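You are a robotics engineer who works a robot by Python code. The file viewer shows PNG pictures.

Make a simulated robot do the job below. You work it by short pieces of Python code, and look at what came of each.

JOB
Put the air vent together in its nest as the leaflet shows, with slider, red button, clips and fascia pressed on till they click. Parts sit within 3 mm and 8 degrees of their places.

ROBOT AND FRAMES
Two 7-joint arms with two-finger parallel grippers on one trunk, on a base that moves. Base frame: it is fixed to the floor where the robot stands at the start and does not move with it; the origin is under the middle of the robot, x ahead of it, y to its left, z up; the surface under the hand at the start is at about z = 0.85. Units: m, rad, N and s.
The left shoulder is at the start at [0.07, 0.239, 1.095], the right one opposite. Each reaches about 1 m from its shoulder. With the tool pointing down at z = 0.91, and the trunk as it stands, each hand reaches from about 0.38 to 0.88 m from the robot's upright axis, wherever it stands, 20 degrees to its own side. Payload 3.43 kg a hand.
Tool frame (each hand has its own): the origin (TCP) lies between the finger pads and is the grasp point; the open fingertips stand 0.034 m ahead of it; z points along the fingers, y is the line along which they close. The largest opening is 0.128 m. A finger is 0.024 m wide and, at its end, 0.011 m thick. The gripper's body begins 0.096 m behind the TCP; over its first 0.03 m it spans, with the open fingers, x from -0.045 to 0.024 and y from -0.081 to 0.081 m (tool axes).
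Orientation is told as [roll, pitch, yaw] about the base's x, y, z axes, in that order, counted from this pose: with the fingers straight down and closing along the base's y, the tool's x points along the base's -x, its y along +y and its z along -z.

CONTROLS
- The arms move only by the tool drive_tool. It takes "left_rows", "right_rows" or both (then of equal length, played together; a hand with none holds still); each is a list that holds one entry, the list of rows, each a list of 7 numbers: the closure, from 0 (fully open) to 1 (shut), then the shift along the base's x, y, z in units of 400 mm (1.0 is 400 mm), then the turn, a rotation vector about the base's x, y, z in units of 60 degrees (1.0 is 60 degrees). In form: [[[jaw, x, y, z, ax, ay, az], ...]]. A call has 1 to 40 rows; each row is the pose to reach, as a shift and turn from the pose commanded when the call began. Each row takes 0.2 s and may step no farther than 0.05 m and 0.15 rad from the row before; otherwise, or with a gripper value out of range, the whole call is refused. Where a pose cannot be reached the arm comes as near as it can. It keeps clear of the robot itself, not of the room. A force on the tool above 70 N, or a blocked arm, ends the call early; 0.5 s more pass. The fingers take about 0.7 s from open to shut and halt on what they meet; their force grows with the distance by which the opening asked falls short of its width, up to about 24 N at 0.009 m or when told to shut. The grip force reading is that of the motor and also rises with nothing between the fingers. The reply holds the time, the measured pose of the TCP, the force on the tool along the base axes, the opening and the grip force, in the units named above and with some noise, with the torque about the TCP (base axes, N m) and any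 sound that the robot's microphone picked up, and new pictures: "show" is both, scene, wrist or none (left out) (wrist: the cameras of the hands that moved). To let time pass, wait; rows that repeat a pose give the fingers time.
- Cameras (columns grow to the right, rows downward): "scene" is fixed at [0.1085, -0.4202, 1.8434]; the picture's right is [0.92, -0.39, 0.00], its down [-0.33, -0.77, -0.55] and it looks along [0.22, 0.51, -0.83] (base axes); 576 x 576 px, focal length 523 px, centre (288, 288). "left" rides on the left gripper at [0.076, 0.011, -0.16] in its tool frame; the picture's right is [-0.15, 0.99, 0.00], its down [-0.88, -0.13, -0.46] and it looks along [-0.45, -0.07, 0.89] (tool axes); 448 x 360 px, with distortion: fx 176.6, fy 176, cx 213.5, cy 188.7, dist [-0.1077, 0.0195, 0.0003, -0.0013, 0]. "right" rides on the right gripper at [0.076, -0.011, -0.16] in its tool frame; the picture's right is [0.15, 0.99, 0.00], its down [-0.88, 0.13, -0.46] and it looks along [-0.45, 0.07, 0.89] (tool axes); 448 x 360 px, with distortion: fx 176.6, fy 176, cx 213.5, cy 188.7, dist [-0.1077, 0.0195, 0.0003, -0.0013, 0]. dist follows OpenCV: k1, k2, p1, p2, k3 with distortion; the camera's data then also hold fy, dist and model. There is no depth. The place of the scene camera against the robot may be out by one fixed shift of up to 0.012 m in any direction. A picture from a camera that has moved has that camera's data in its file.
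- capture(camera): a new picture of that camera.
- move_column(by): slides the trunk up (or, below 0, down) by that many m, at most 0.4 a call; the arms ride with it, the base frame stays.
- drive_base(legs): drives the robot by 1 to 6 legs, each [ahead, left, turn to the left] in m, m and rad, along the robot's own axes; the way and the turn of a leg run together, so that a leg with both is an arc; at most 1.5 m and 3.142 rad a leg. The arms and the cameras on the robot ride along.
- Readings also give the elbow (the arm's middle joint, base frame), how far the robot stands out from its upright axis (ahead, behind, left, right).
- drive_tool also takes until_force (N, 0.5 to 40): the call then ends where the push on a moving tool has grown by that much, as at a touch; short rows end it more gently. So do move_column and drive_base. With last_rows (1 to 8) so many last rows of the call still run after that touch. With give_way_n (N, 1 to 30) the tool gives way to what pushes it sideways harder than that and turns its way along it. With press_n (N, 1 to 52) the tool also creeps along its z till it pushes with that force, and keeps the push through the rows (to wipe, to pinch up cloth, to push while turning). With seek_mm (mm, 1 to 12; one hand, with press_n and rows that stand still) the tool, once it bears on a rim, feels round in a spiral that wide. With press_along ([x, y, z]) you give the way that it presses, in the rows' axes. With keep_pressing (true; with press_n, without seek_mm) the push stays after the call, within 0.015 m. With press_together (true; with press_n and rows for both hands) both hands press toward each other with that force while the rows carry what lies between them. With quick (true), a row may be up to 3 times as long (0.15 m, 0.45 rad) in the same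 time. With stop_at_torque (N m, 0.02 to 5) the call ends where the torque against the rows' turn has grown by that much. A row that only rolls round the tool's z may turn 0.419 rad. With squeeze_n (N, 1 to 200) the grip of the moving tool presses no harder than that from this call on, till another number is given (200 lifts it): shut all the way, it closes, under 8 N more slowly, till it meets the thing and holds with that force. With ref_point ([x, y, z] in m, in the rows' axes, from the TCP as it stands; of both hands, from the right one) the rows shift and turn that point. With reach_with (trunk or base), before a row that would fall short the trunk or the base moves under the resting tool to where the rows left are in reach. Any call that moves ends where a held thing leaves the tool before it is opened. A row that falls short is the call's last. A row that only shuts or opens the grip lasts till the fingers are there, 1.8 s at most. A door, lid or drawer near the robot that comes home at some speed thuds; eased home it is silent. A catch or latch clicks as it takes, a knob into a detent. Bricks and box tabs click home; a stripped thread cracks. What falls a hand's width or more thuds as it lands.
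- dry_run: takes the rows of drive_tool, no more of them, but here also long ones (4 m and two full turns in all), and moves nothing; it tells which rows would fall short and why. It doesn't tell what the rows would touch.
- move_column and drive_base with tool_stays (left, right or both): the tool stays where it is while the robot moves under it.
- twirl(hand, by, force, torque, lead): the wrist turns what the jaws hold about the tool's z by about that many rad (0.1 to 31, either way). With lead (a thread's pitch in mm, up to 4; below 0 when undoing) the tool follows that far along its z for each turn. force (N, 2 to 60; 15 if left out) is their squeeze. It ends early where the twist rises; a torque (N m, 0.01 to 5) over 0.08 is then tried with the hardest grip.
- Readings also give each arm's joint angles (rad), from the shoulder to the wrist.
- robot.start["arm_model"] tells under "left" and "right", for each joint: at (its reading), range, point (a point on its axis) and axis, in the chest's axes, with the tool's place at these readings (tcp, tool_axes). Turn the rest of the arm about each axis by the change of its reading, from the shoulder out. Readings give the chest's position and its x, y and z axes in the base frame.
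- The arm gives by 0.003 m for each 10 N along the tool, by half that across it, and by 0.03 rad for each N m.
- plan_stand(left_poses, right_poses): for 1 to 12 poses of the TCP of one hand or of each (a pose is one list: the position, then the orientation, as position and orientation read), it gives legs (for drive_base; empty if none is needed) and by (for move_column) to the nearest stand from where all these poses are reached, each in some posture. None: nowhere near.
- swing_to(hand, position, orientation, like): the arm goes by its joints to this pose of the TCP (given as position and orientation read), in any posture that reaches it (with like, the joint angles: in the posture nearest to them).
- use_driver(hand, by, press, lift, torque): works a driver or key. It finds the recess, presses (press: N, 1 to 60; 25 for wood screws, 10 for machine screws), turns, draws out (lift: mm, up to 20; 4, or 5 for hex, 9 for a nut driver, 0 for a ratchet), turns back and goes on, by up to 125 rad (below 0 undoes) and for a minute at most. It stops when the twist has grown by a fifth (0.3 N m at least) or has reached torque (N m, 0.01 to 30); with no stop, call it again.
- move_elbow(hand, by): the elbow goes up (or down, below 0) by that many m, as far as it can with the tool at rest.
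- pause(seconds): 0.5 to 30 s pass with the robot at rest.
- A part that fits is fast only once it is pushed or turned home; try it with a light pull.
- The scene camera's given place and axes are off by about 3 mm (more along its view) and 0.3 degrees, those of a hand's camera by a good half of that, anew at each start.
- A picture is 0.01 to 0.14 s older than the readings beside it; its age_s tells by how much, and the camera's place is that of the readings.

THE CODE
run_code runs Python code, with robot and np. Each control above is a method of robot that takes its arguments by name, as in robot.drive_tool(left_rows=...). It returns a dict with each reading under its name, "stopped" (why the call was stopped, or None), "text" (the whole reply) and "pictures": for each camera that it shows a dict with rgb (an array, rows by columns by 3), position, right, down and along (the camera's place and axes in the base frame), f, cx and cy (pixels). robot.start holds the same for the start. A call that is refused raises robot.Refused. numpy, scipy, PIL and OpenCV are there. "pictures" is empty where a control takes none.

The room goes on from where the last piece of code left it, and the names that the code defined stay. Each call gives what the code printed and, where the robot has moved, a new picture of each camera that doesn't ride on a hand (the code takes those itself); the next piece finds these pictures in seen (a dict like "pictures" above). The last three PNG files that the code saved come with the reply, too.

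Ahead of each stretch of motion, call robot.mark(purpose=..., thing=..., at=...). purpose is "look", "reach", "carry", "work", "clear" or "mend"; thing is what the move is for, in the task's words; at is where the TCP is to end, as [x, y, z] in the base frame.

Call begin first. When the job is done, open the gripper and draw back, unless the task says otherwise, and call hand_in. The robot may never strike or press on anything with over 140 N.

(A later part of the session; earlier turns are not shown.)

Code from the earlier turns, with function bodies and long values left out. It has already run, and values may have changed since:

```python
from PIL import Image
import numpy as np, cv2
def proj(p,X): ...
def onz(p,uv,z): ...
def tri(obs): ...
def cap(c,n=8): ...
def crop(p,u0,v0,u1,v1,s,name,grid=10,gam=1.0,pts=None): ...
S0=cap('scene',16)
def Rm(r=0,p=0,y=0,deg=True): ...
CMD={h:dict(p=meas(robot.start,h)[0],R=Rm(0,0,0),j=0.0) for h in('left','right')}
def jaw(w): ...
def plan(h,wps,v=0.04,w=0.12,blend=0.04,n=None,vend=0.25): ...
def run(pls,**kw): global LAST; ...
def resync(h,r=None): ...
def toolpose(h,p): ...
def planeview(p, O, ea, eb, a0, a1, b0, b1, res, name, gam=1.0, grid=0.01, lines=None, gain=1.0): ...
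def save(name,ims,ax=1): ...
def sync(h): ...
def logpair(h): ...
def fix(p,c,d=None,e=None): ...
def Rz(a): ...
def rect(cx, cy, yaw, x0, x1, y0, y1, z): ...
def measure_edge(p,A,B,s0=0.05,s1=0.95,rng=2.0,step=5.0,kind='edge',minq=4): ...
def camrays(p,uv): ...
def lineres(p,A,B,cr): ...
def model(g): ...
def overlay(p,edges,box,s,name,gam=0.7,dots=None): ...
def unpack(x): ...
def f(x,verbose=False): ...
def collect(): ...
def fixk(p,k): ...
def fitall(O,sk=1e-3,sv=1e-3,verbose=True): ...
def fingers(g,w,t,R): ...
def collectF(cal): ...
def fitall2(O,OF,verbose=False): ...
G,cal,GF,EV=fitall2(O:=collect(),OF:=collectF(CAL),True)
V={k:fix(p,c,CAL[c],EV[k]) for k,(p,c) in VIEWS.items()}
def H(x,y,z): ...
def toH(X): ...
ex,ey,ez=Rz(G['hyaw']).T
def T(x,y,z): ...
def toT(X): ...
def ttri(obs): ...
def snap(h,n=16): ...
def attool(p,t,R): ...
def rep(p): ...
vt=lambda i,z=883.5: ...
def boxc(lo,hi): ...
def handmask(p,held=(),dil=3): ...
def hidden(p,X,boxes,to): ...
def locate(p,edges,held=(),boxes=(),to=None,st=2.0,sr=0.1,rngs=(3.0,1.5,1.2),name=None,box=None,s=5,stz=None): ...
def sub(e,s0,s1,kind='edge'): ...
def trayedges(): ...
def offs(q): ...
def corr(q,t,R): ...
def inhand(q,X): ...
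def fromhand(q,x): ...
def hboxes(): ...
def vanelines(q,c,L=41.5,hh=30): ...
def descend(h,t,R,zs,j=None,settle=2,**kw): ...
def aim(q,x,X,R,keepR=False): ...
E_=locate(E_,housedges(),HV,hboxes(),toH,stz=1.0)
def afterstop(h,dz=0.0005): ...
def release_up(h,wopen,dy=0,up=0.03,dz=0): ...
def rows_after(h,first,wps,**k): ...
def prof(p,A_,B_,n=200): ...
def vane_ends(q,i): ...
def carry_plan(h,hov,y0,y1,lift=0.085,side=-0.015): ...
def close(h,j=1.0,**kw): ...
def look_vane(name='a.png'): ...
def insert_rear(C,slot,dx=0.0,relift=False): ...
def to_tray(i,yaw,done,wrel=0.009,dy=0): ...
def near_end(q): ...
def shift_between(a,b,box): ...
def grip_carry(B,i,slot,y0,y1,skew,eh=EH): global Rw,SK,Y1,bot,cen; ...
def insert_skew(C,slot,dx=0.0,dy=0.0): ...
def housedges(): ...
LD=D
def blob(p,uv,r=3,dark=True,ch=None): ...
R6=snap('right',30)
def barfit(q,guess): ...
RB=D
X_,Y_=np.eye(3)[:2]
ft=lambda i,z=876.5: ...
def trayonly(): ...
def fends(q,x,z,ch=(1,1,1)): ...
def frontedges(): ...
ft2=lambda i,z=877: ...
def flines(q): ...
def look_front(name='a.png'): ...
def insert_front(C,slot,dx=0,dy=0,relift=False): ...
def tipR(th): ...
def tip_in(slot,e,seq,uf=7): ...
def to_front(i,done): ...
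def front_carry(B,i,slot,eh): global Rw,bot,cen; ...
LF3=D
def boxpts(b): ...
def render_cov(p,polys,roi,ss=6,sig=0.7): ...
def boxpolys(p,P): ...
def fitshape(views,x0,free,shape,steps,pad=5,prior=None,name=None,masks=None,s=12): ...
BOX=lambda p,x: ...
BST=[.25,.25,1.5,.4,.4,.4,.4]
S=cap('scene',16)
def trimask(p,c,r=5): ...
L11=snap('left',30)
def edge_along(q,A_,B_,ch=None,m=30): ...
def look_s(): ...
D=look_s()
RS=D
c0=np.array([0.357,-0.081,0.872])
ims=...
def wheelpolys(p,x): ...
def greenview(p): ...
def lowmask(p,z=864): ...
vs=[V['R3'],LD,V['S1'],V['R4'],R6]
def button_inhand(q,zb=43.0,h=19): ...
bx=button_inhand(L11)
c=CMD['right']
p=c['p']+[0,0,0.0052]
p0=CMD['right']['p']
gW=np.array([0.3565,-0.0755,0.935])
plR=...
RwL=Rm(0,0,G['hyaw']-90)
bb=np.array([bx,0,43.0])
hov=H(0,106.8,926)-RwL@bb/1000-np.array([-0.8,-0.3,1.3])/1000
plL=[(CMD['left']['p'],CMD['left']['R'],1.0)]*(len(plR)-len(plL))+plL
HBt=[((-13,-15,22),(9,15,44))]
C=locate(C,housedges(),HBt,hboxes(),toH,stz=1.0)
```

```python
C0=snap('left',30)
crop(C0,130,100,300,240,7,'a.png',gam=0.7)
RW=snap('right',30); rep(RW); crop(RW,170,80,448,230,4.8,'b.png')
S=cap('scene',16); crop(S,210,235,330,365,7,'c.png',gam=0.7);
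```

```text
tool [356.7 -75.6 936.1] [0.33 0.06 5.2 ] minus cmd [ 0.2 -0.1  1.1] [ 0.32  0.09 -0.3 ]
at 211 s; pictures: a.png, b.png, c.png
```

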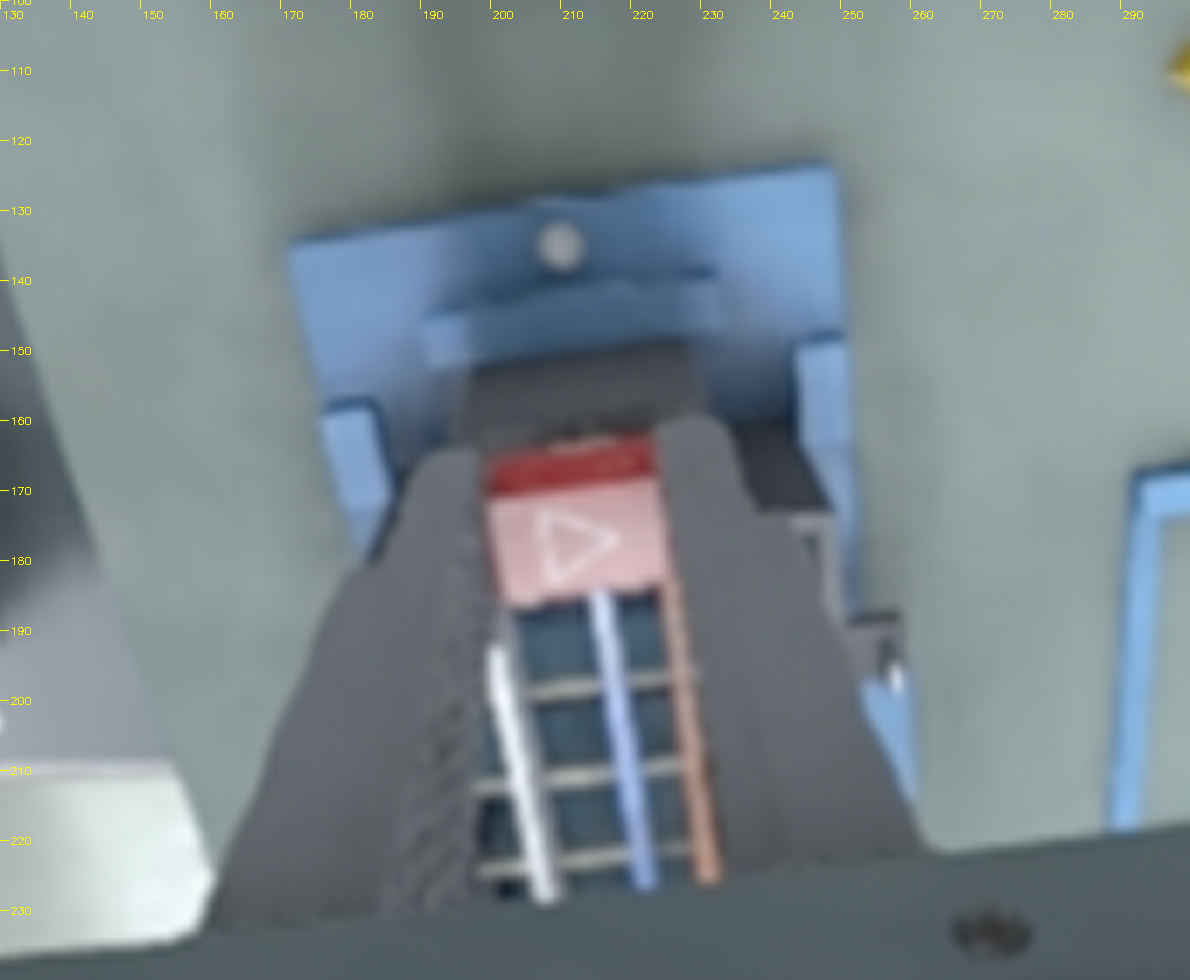

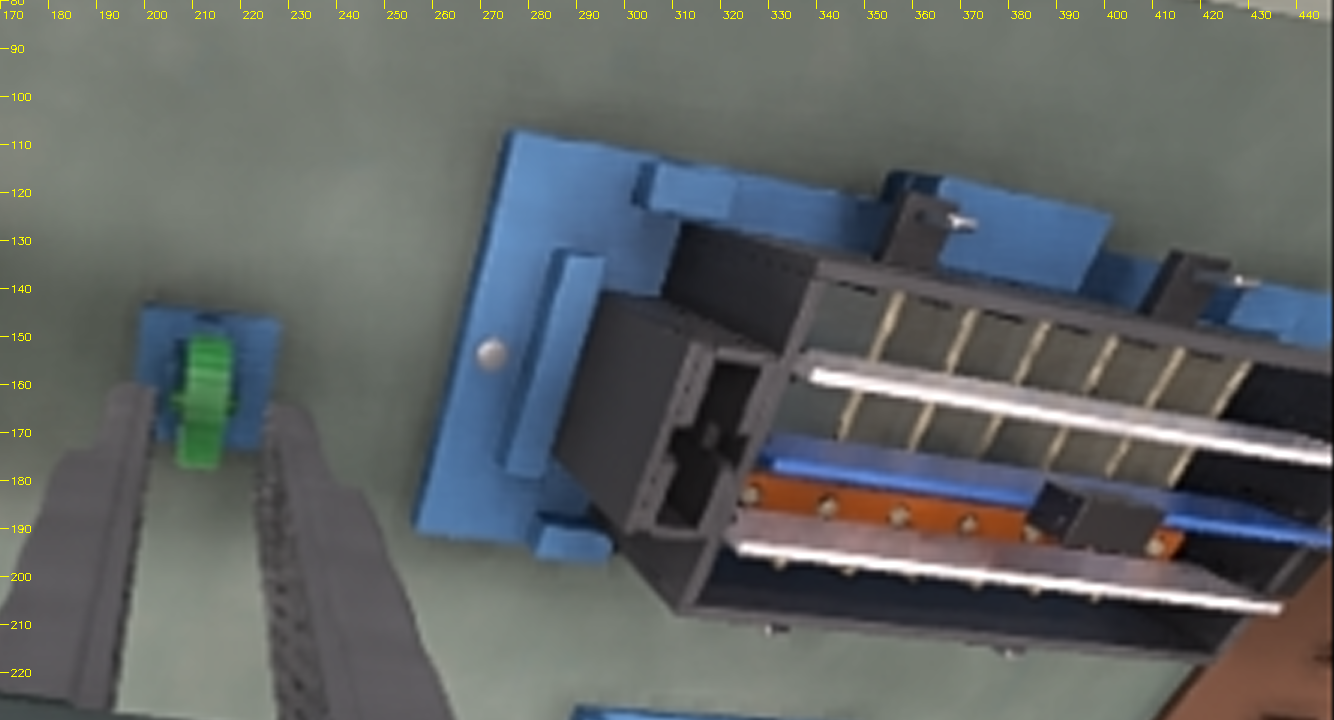

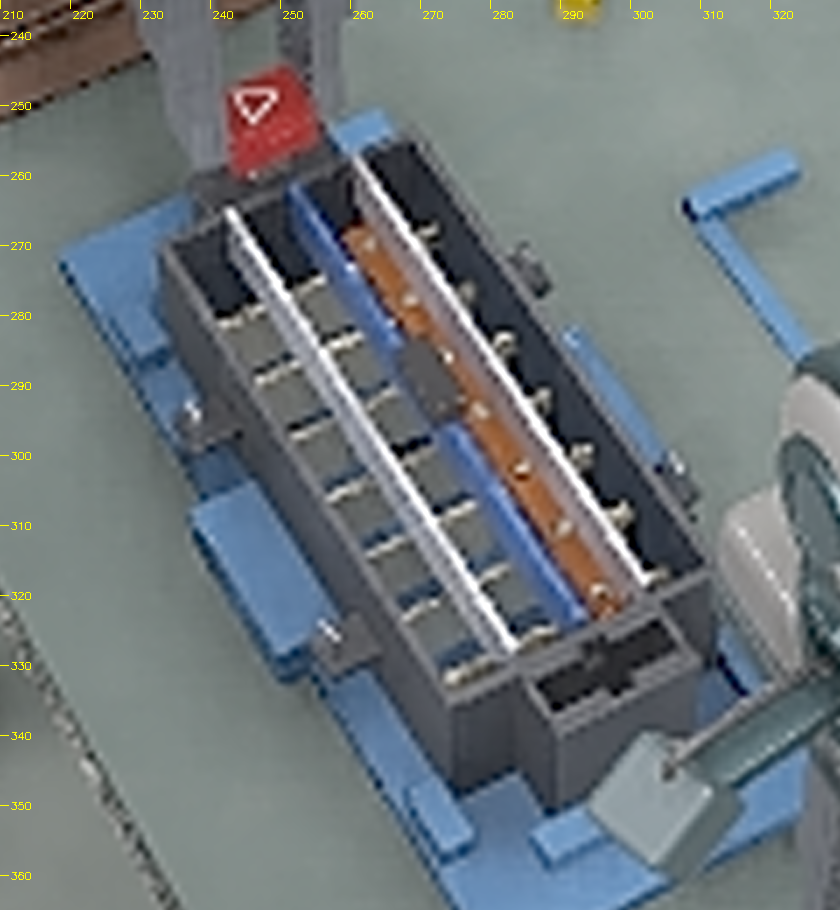

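```python
def endedges():
    E=model(G)
    return [sub(E['plL'],.03,.97),sub(E['plN'],.86,.99),sub(E['plF'],.01,.14),(H(-22,10,923),H(-22,85,923),'ridge'),(H(-0.3,15,923),H(-0.3,85,923),'ridge'),
            (H(-18,48.3,891.5),H(8,48.3,891.5),'ridge'),(H(-18,24.3,891.5),H(8,24.3,891.5),'ridge'),(H(-18,0.3,891.5),H(8,0.3,891.5),'ridge')]
def edgeres(q,edges):
    out=[]
    for A_,B_,k in edges:
        uv=measure_edge(q,A_,B_,kind=k,rng=1.5)
        if len(uv):
            X=toH(onz(q,uv,A_[2]).reshape(-1,3)); d=np.abs(toH(B_)-toH(A_)); ax=int(d[0]>d[1]); out.append(round(float(np.median(X[:,ax])-toH(A_)[ax]),2))
        else: out.append(None)
    return out
print('in slider picture',edgeres(RS,endedges()),'in vane picture',edgeres(LF3,endedges()))
def handmask(p,held=(),dil=3):
    m=np.zeros(p['rgb'].shape[:2],np.uint8); w=p['w']*500+0.2
    bs=[boxc((-12,s*w,-10),(13,s*(w+11),34)) for s in(-1,1)]+[boxc((-12,s*w,-60),(13,s*(w+17),-10)) for s in(-1,1)]+[boxc((-12,s*w,-96),(13,s*(w+17),-60)) for s in(-1,1)]+[boxc(*b) for b in held]
    for b in bs:
        uv=proj(p,p['t']+b@p['R'].T/1000); cv2.fillConvexPoly(m,cv2.convexHull(np.int32(uv.round())),1)
    body=np.array([[0,225],[120,238],[355,208],[448,208],[448,360],[0,360]]) if p['h']=='left' else np.array([[0,208],[70,208],[320,240],[448,225],[448,360],[0,360]])
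    cv2.fillPoly(m,[np.int32(body)],1)
    return cv2.dilate(m,np.ones((2*dil+1,2*dil+1),np.uint8))
C=locate(C0,endedges(),HBt,stz=0.7,name='a.png',box=[150,110,280,240],s=8); print(toH(fromhand(C,bb)),button_inhand(C),edgeres(C,endedges()))
print('pedestal sides',edgeres(C,[(H(-22.3,117,865),H(-22.3,117,900),'edge')][:0]))
planeview(C,H(0,117,857),ex,ez,-0.04,0.04,-0.01,0.09,0.0001,'b.png',gam=0.7,grid=0.005);
```

```text
in slider picture [0.64, -0.16, 0.51, -0.18, -0.13, -0.61, 0.28, 0.33] in vane picture [-0.65, 0.03, 1.17, -0.09, -0.02, -0.36, 0.08, -0.29]
locate: shift [ 1.43 -0.23 -0.66] turn [ 0.01 -0.01 -0.01] sd [0.18 0.29 0.44] edge res [-0.0, 0.1, 0.1, -0.0, -0.0, 0.2, -0.0]
tool [299.8 246.9 969.8] [ -0.24   0.15 -83.51] minus cmd [-1.3 -1.3  2.1] [ 0.12  0.26 -0.15]
near bottom 7.87 near top 7.41 far top -11.23
[ -0.8289 106.0223 926.7978] -1.7933417085427203 [0.12, 0.17, -0.21, 0.02, 0.02, -0.29, -0.0, 0.16]
pedestal sides []
at 211 s; pictures: a.png, b.png
```

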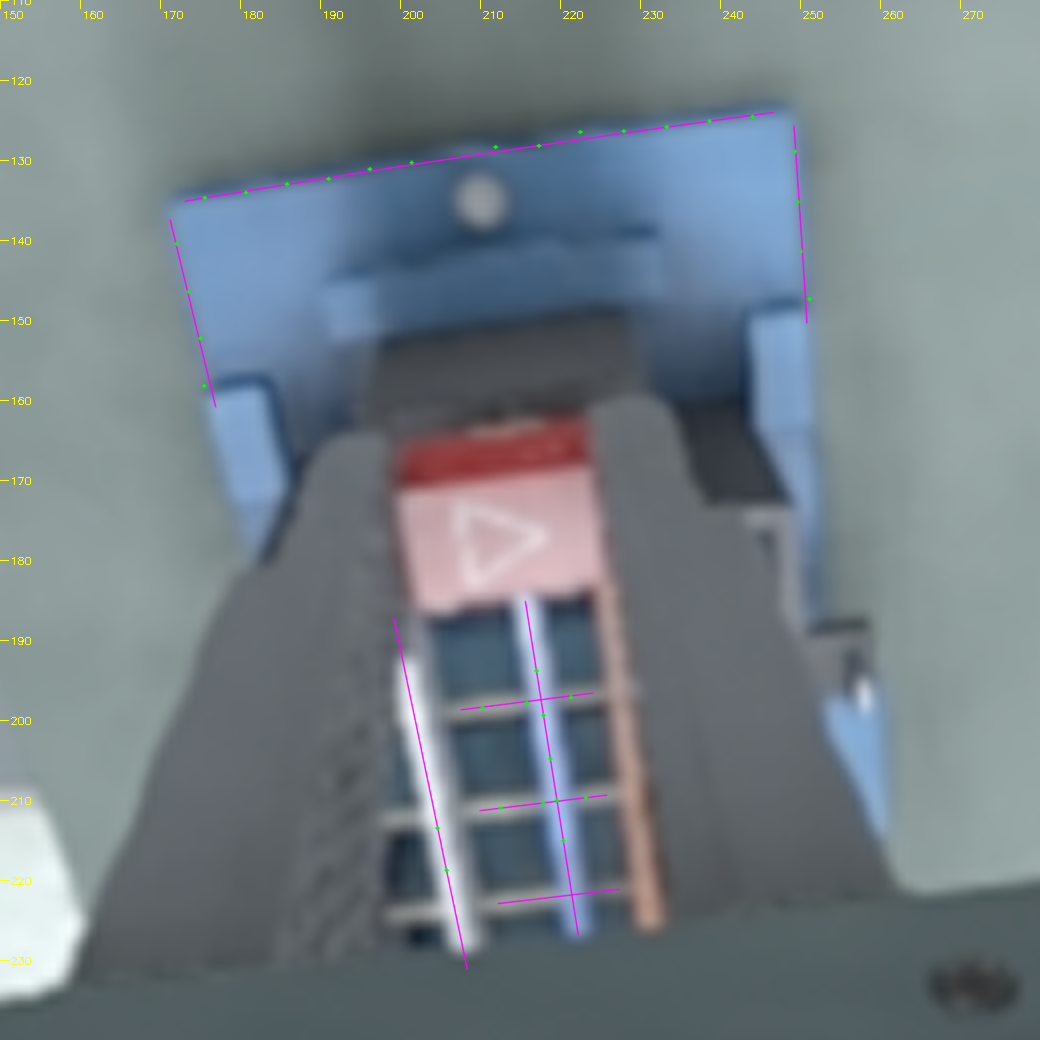

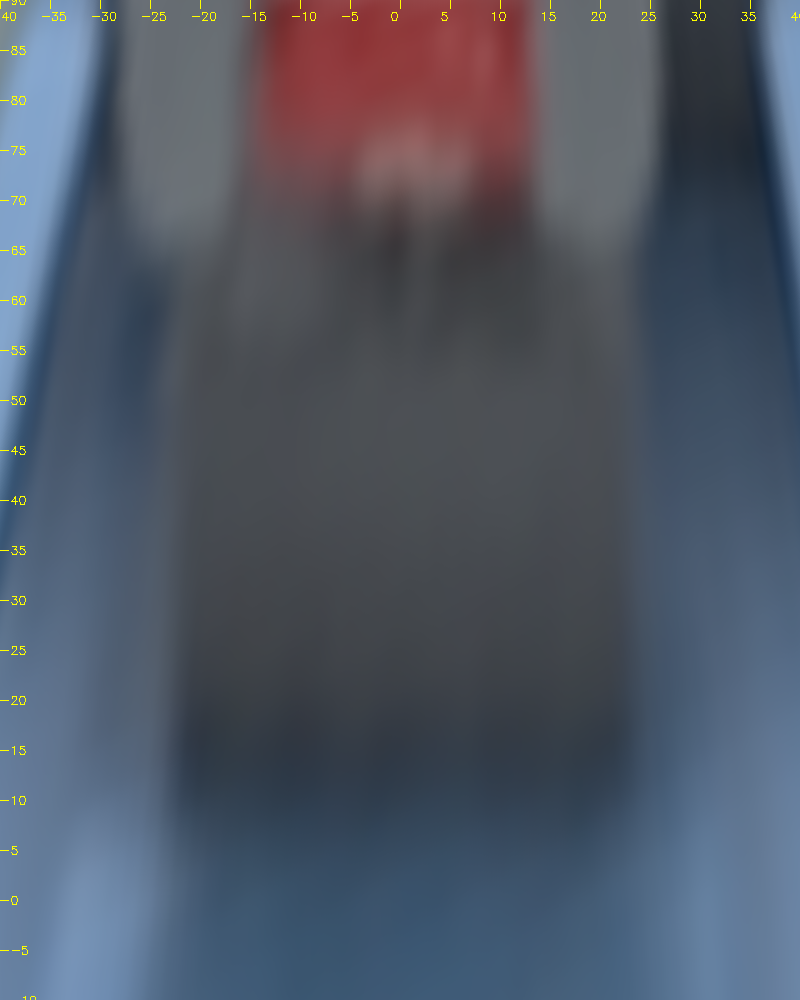

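```python
bb=np.array([-1.75,-0.2,43.0])
t,R=aim(C,bb,H(-0.1,106.8,905),RwL,keepR=True)
robot.mark(purpose='work',thing='red button',at=H(0,108.6,952).tolist())
r=descend('left',t,R,t[2]+(np.array([925,923.5,922,920.5,919,917.5,915.5,913.5,912,910.5,909.3,908.2,907,906,905])-905)/1000,settle=1,until_force=9); afterstop('left',0.0015)
def look_b():
    D=snap('left',24); D=locate(D,endedges(),HBt,stz=0.7,name='a.png',box=[150,110,280,240],s=8); print('button bottom',toH(fromhand(D,bb)),button_inhand(D)); return D
D=look_b()
```

```text
left p [0.3003 0.2494 0.9545] rpy [ -0.2   0.  -83.5] err mm [-1.7  0.3  8.6] F [0.6, -1.2, -2.3] M [-0.11, -0.04, 0.0] w 0.028 g 24.4 elb [0.2074, 0.5672, 1.1269]
   stopped in row 14 (left hand): the force on the tool changed by as much as was asked; the commanded pose now lies on the row's line, as far along as the tool got ['clock: 214.1', "left joints allow a turn about the tool's z of: [2.967, -3.142]", 'heard: snap', "stopped in row 14 (left hand): the force on the tool changed by as much as was asked; the commanded pose now lies on the row's line, as far along as the tool got"]
locate: shift [ 0.16 -1.57 -1.24] turn [-0.01 -0.06 -0.05] sd [0.18 0.29 0.45] edge res [0.1, -0.0, 0.1, 0.1, 0.3, -0.1]
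tool [300.7 247.8 953.5] [ -0.07  -0.06 -83.51] minus cmd [-1.3 -1.3  0.5] [-0.07  0.06 -0.15]
near bottom 7.90 near top 7.39 far top -11.18
button bottom [  0.0469 106.585  910.5186] -1.7663316582914481
at 214 s; pictures: scene, a.png
```

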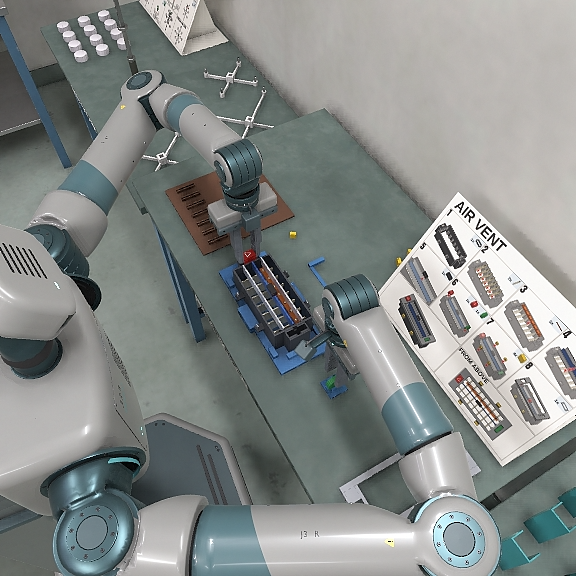

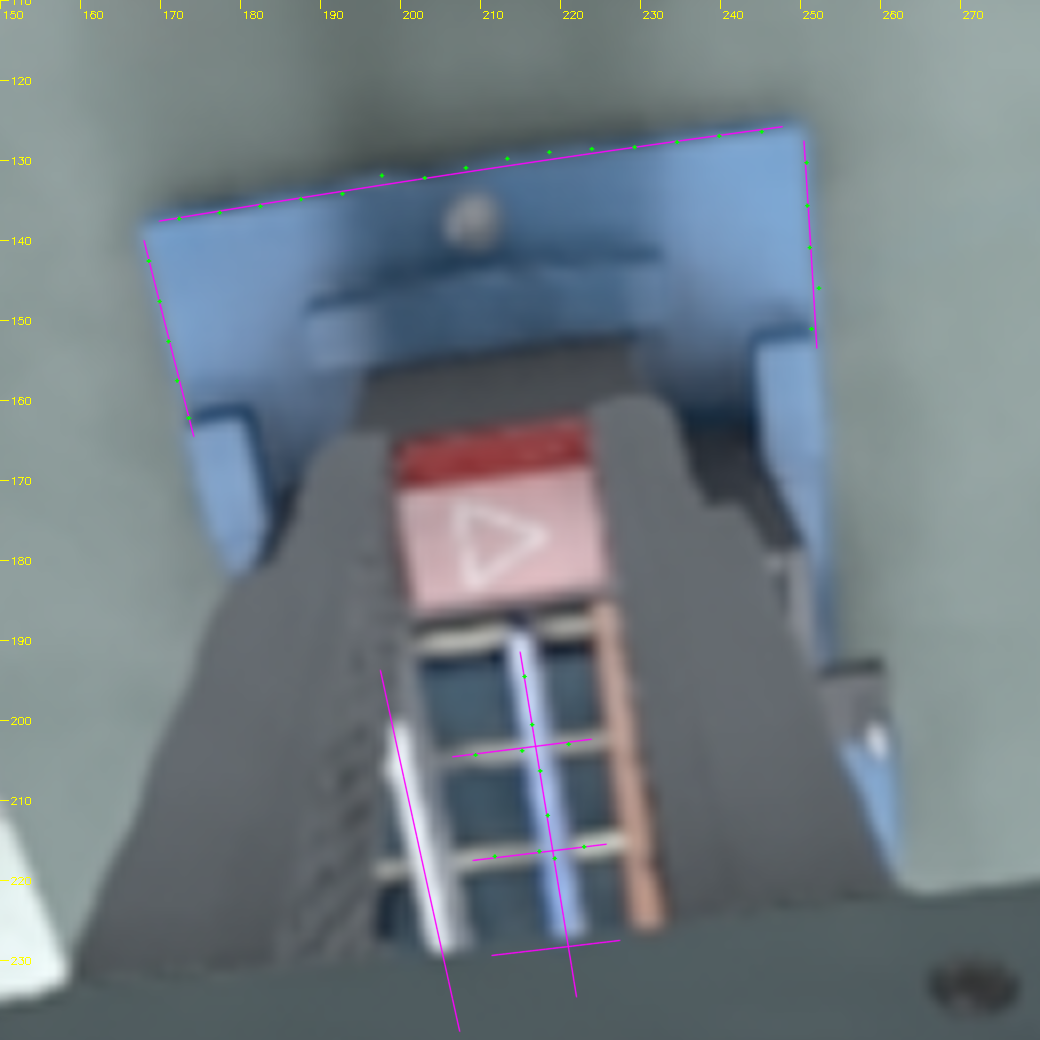

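```python
RW2=locate(RW,housedges(),(),hboxes(),toH,stz=1.0)
def tabs(z,views,name):
    rows=[]
    for sx,sy in((-1,-1),(-1,1),(1,-1),(1,1)):
        rows.append(np.concatenate([planeview(q,H(sx*56,sy*46,z),-ey,ex,-0.016,0.016,-0.014,0.014,0.000135,None,gam=0.7,grid=0.005) for q in views],1))
    save(name,rows,0)
tabs(895,[V['R3'],RB,RS,LF3,LD,V['R0']],'a.png')
c0=np.array([0.4355,0.3125,0.862])
ims=[planeview(q,c0,-Y_,X_,-0.02,0.02,-0.02,0.02,0.00012,None,gam=0.9,grid=0.005) for q in(V['R0'],V['L0'],V['S1'],V['R4'],V['L4'],V['R2'])]
save('b.png',[np.concatenate(ims[i:i+3],1) for i in(0,3)],0)
crop(RW2,345,110,395,145,20,'c.png',gam=0.7);
```

```text
locate: shift [ 1.18  0.12 -0.55] turn [ 0.01  0.01 -0.05] sd [0.28 0.33 0.46] edge res [-0.0, 0.2, 0.0, -0.1, -0.0, -0.2]
tool [357.9 -75.5 935.5] [0.34 0.07 5.14] minus cmd [ 1.4 -0.   0.5] [ 0.33  0.1  -0.36]
at 214 s; pictures: a.png, b.png, c.png
```

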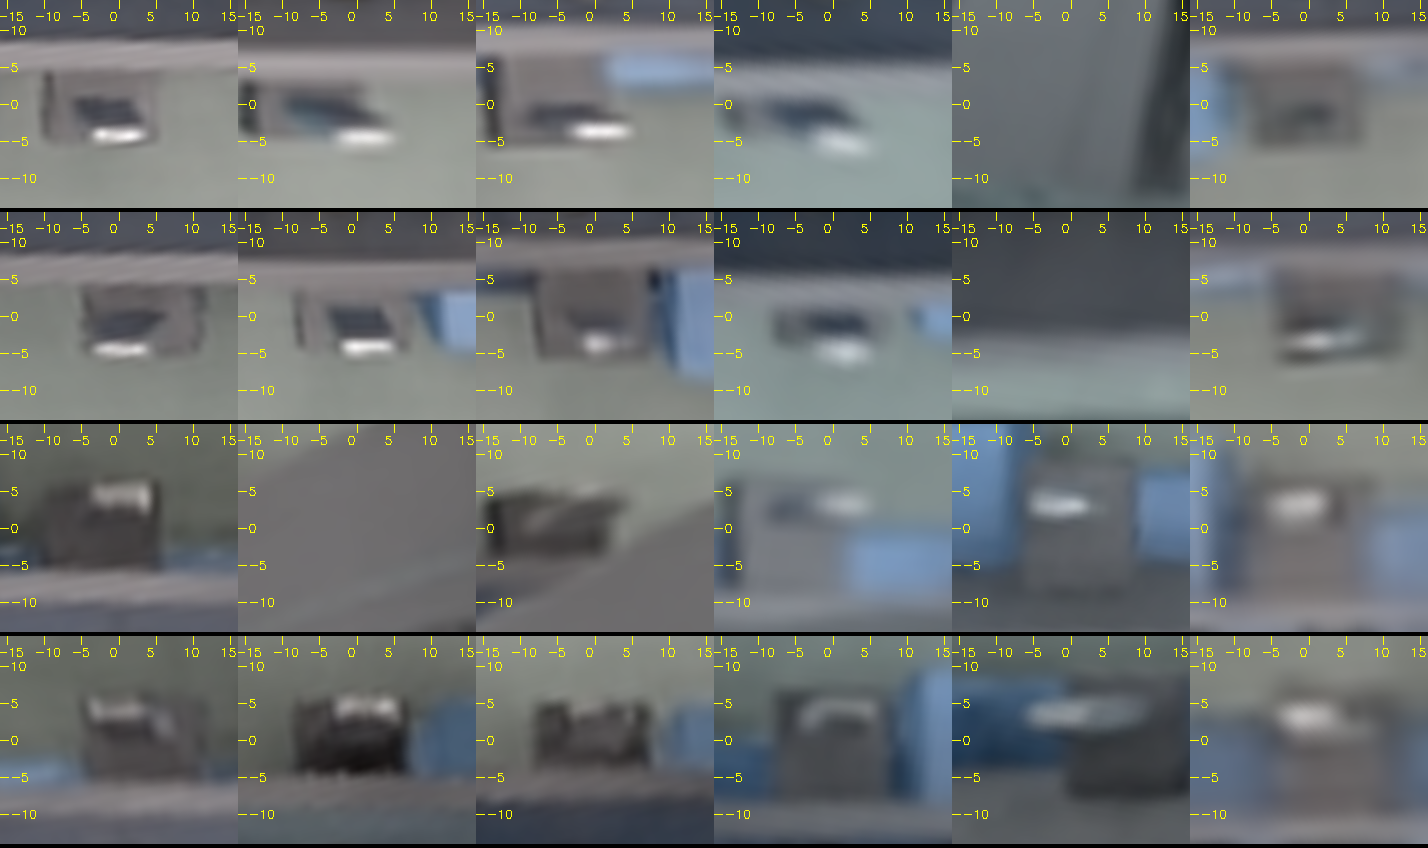

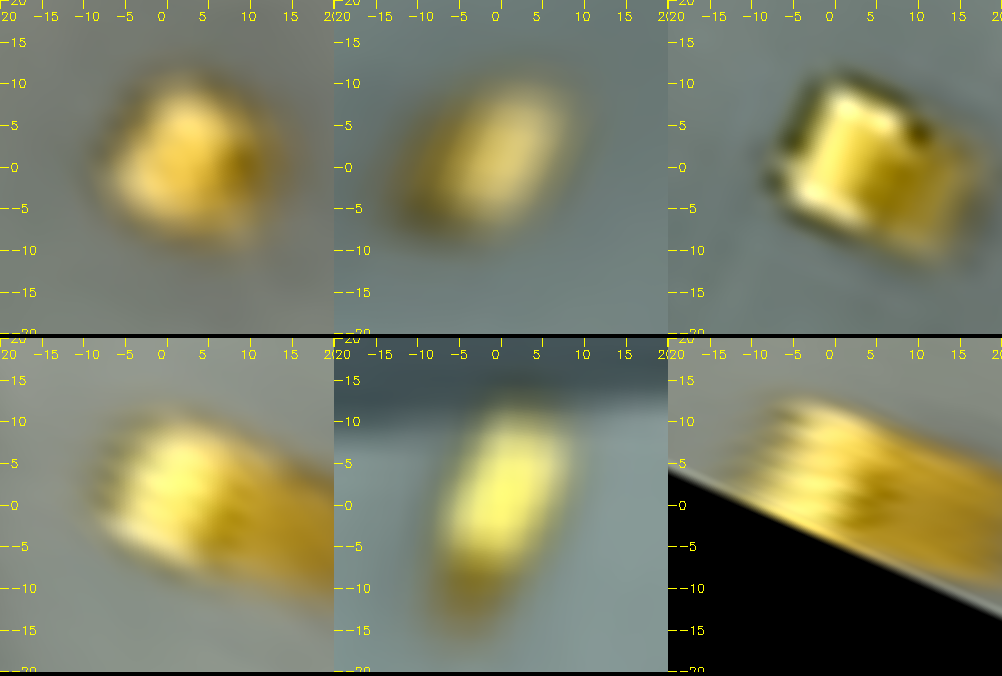

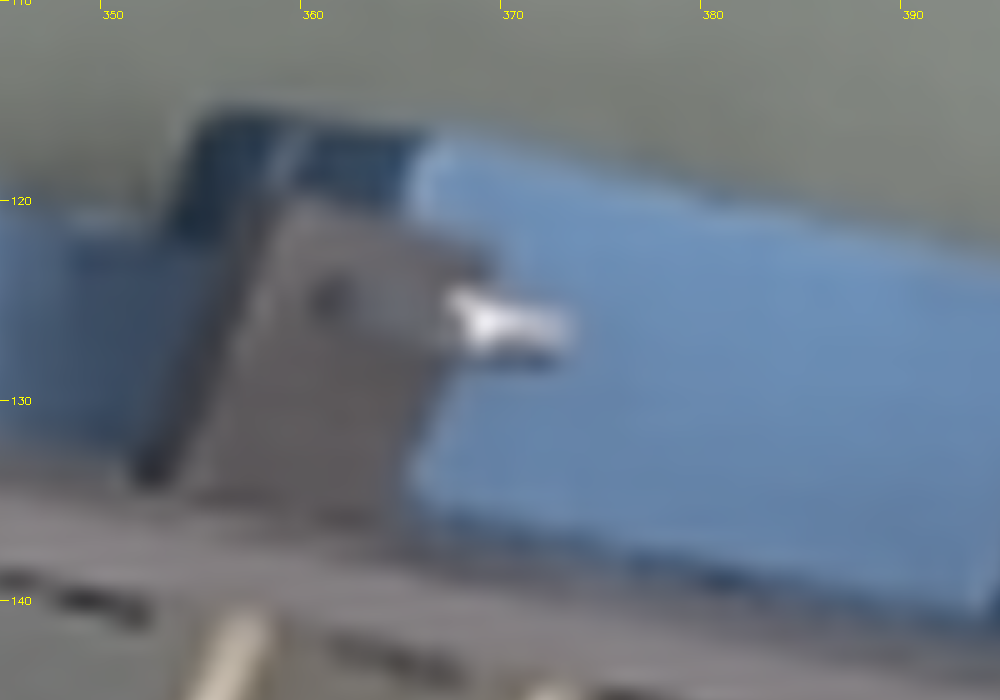

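```python
for sx,sy,vs in((-1,-1,[V['R3'],RB,RS,LF3,RW2]),(-1,1,[V['R3'],RB,LF3,V['R0'],RW2]),(1,-1,[V['R3'],LF3,LD,V['R0']]),(1,1,[V['R3'],RB,V['R0'],LD])):
    X,e=tri([(q,blob(q,proj(q,H(sx*59.3,sy*45.2,897.5)),4.5 if q is not V['R0'] else 3,dark=False)) for q in vs]); print(sx,sy,toH(X).round(1),e)
S5=fix(S0,'scene')
def yel(p):
    return p
xc1=fitshape([V['R0'],V['L0'],V['S1'],V['R4'],V['L4']],[436.5,311.5,-22,15,9.5,850,863],[0,1,2,3,4,6],BOX,BST,pad=3,name='a.png',masks=[None,None,None,None,None],s=12)
ims=[planeview(q,[0.65,0.148,0.863],-Y_,X_,-0.035,0.035,-0.045,0.045,0.0002,None,gam=0.9,grid=0.01) for q in(V['R0'],V['L0'],S5)]+[planeview(V['L0'],[0.77,-0.065,0.863],-Y_,X_,-0.035,0.035,-0.045,0.045,0.0002,None,gam=0.9,grid=0.01)]
save('b.png',ims)
```

```text
-1 -1 [-59.9 -45.8 897.9] [array([-0.3, -0.7]), array([-0.2,  0.4]), array([-0.6,  0.3]), array([ 1.4, -1. ]), array([ 0.7, -0.3])]
-1 1 [-60.6  44.6 896.6] [array([-0.4, -0.6]), array([-1. ,  0.5]), array([ 0.1, -0.2]), array([0.3, 1.3]), array([ 0.5, -1. ])]
1 -1 [ 59.1 -45.9 899.6] [array([ 0.6, -0.2]), array([0.5, 0.1]), array([0. , 0.5]), array([-0.2,  0.1])]
1 1 [ 59.6  45.2 897.9] [array([-0.5,  0. ]), array([-0.1, -0.4]), array([-0. ,  0.2]), array([-0.2,  0.5])]
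fit [437.08 311.66 -28.37  14.4    7.86 850.   861.86] rms 9.2 it 9
at 214 s; pictures: a.png, b.png
```

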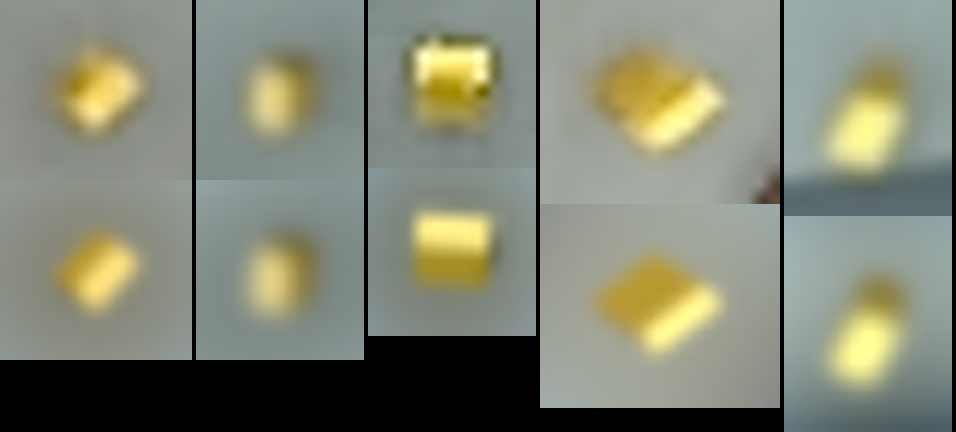

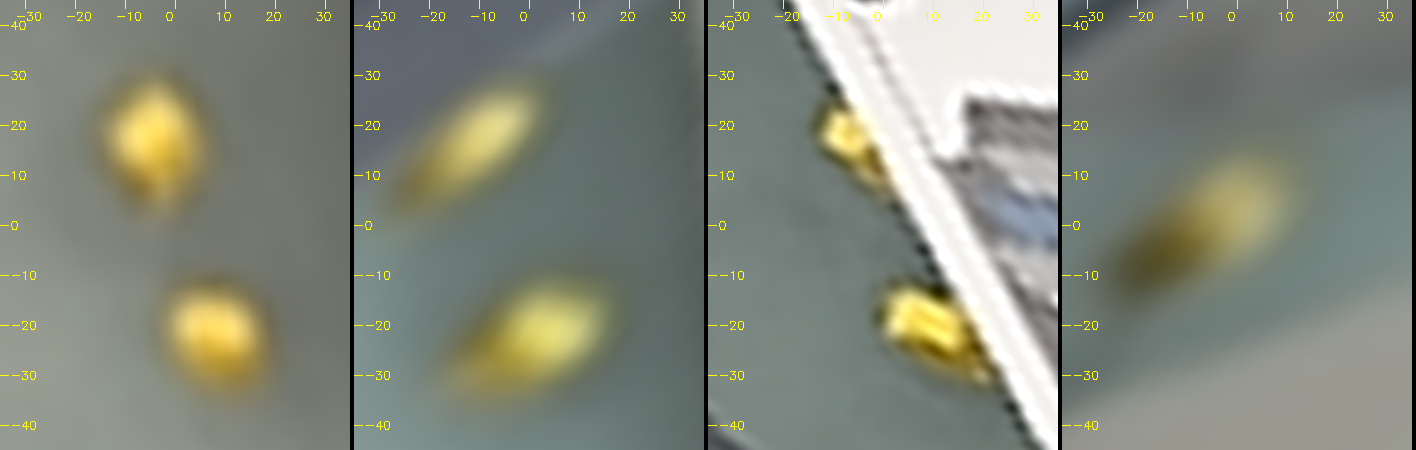

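```python
RW=snap('right',30)
xw2=fitshape([greenview(RW)],[356.5,-75.5,872,5,17.9,10],[0,1,3,4,5],wheelpolys,[.3,.3,.3,1.5,.3,.3],pad=3,name='a.png',masks=[handmask(RW,dil=1)],s=10)
robot.mark(purpose='clear',thing='red button',at=(CMD['left']['p']+[0,0,0.04]).tolist())
c=CMD['left']; p=c['p']+[0,0,-0.0003]
run({'left':[(p,c['R'],jaw(0.036))]*3})
p0=CMD['left']['p']; Y1c=-26-90; R1c=Rm(0,0,Y1c); g=np.array([0.4371,0.3117,0.915])+R1c[:,0]*0.003+[0.001,0,0]
plL=plan('left',[(p0+[0,0,0.025],None,None),(p0+[0.012,0.008,0.035],None,None),(g+[-0.01,-0.004,0.05],R1c,jaw(0.028)),(g,None,None)],v=0.028,blend=0.03)
Rg=Rm(0,0,xw2[3]); t,_=corr(RW,np.array([xw2[0]/1000,xw2[1]/1000,0.918]),Rg)
plR=plan('right',[(t,Rg,jaw(0.022))],v=0.006)
plR=[(CMD['right']['p'],CMD['right']['R'],CMD['right']['j'])]*(len(plL)-len(plR))+plR
robot.mark(purpose='reach',thing='green wheel',at=t.tolist())
r=run({'left':plL,'right':plR})
RW3=snap('right',30); rep(RW3); LC=snap('left',30); rep(LC)
crop(RW3,180,140,250,210,10,'b.png'); crop(LC,100,60,448,240,4,'c.png');
```

```text
fit [355.66 -76.16 872.     7.53  17.49  11.22] rms 14.5 it 9
left p [0.2996 0.25   0.954 ] rpy [ -0.2   0.  -83.5] err mm [-2.4  0.9  1.3] F [0.1, -0.2, -0.8] M [-0.02, 0.04, -0.01] w 0.0361 g 0.0 elb [0.2074, 0.5672, 1.1269]
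   None ['clock: 215.1', "left joints allow a turn about the tool's z of: [2.967, -3.142]"]
left p [0.4384 0.3167 0.9178] rpy [  -0.1    0.2 -116.1] err mm [-1.   2.3  2.8] F [0.2, 0.6, 0.7] M [0.01, -0.03, 0.01] w 0.0282 g 0.1 elb [0.2142, 0.5633, 1.0973]
right p [ 0.3555 -0.0754  0.9175] rpy [0.3 0.2 7. ] err mm [0.3 0.7 0.6] F [-0.2, 0.5, 0.6] M [-0.01, 0.02, 0.01] w 0.0223 g 0.0 elb [0.3252, -0.4138, 1.1264]
   None ['clock: 217.8', "left joints allow a turn about the tool's z of: [1.92, -4.014]", "right joints allow a turn about the tool's z of: [4.712, -1.222]"]
tool [355.8 -75.5 917.8] [0.24 0.17 7.1 ] minus cmd [0.6 0.6 0.8] [ 0.22  0.2  -0.43]
tool [438.6 316.2 917.8] [  -0.07    0.25 -116.17] minus cmd [-0.8  1.8  2.8] [ 0.25 -0.05 -0.17]
at 218 s; pictures: scene, a.png, b.png, c.png
```

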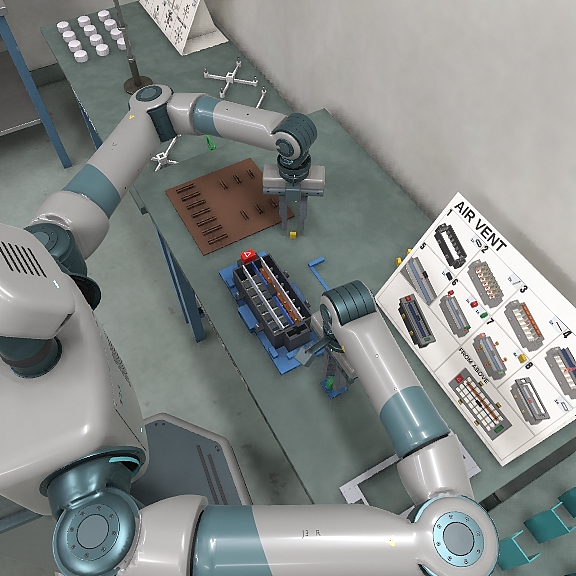

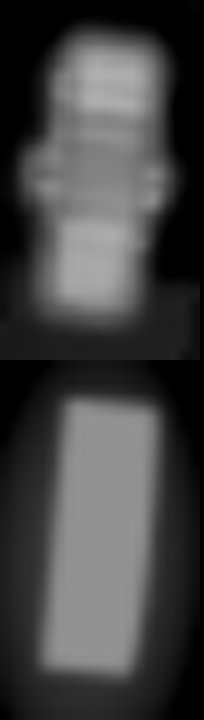

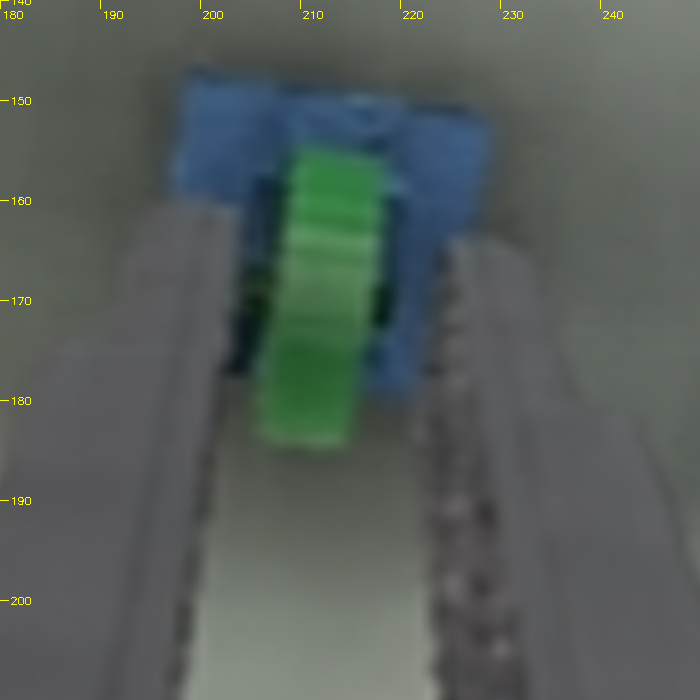

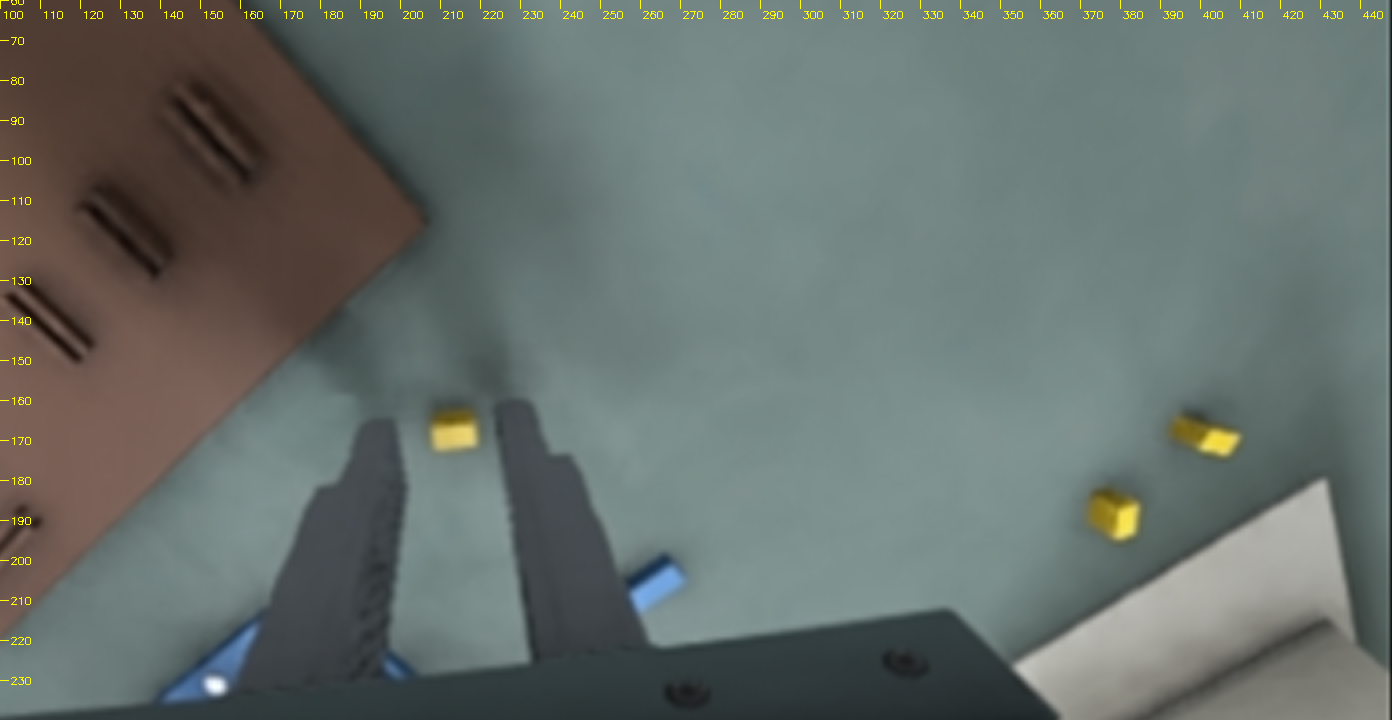

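```python
xc=fitshape([LC],[437.5,312.5,-26,14.4,8,850,862],[0,1,2,3,4,6],BOX,BST,pad=3,name='a.png',masks=[handmask(LC,dil=1)],s=16)
xc2=fitshape([LC],[630,142,66,14.4,8,850,862],[0,1,2],BOX,BST,pad=3,name='b.png',s=16)
xc3=fitshape([LC],[667,156,-30,14.4,8,850,862],[0,1,2],BOX,BST,pad=3,name='c.png',s=16)
assert abs(xc[2]+26)<8 and np.hypot(xc[0]-437.5,xc[1]-312.5)<4
R1c=Rm(0,0,xc[2]-90); t,_=corr(LC,np.array([xc[0]/1000,xc[1]/1000,0.887])+R1c[:,0]*0.003,R1c)
plL=plan('left',[(t,R1c,jaw(0.026))],v=0.01)
c=CMD['right']; p=c['p']+[0,-0.0005,0]; plR=[(p,c['R'],1.0)]*len(plL)
r=run({'left':plL,'right':plR})
RW4=snap('right',30); LC2=snap('left',30); rep(LC2); rep(RW4)
save('c.png',[crop(RW4,185,140,245,200,10,None),crop(LC2,185,145,245,200,10,None)]+[np.array(Image.open(n)) for n in('b.png','c.png')])
```

```text
fit [437.91 313.59 -27.94  13.32   7.76 850.   864.51] rms 4.8 it 9
fit [632.07 141.66  74.57  14.4    8.   850.   862.  ] rms 6.0 it 9
fit [671.52 154.62 -45.72  14.4    8.   850.   862.  ] rms 6.9 it 9
left p [0.4387 0.3152 0.8844] rpy [  -0.2    0.1 -118. ] err mm [-1.5  0.7  0.2] F [0.2, -0.6, 0.0] M [0.02, 0.0, -0.01] w 0.0263 g 0.1 elb [0.2134, 0.5636, 1.0833]
right p [ 0.3567 -0.0766  0.9186] rpy [0.7 0.1 7. ] err mm [1.5 0.  1.7] F [0.8, 0.2, 0.2] M [0.0, 0.0, 0.01] w 0.0094 g 23.9 elb [0.325, -0.4147, 1.1245]
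   None ['clock: 219.2', "left joints allow a turn about the tool's z of: [1.745, -4.014]", "right joints allow a turn about the tool's z of: [4.712, -1.222]"]
tool [438.7 314.9 884.6] [  -0.25    0.11 -118.04] minus cmd [-1.4  0.4  0.4] [ 0.22  0.17 -0.1 ]
tool [356.6 -76.6 918.6] [0.62 0.01 7.1 ] minus cmd [1.5 0.  1.7] [ 0.62  0.09 -0.43]
at 219 s; pictures: scene, a.png, b.png, c.png
```

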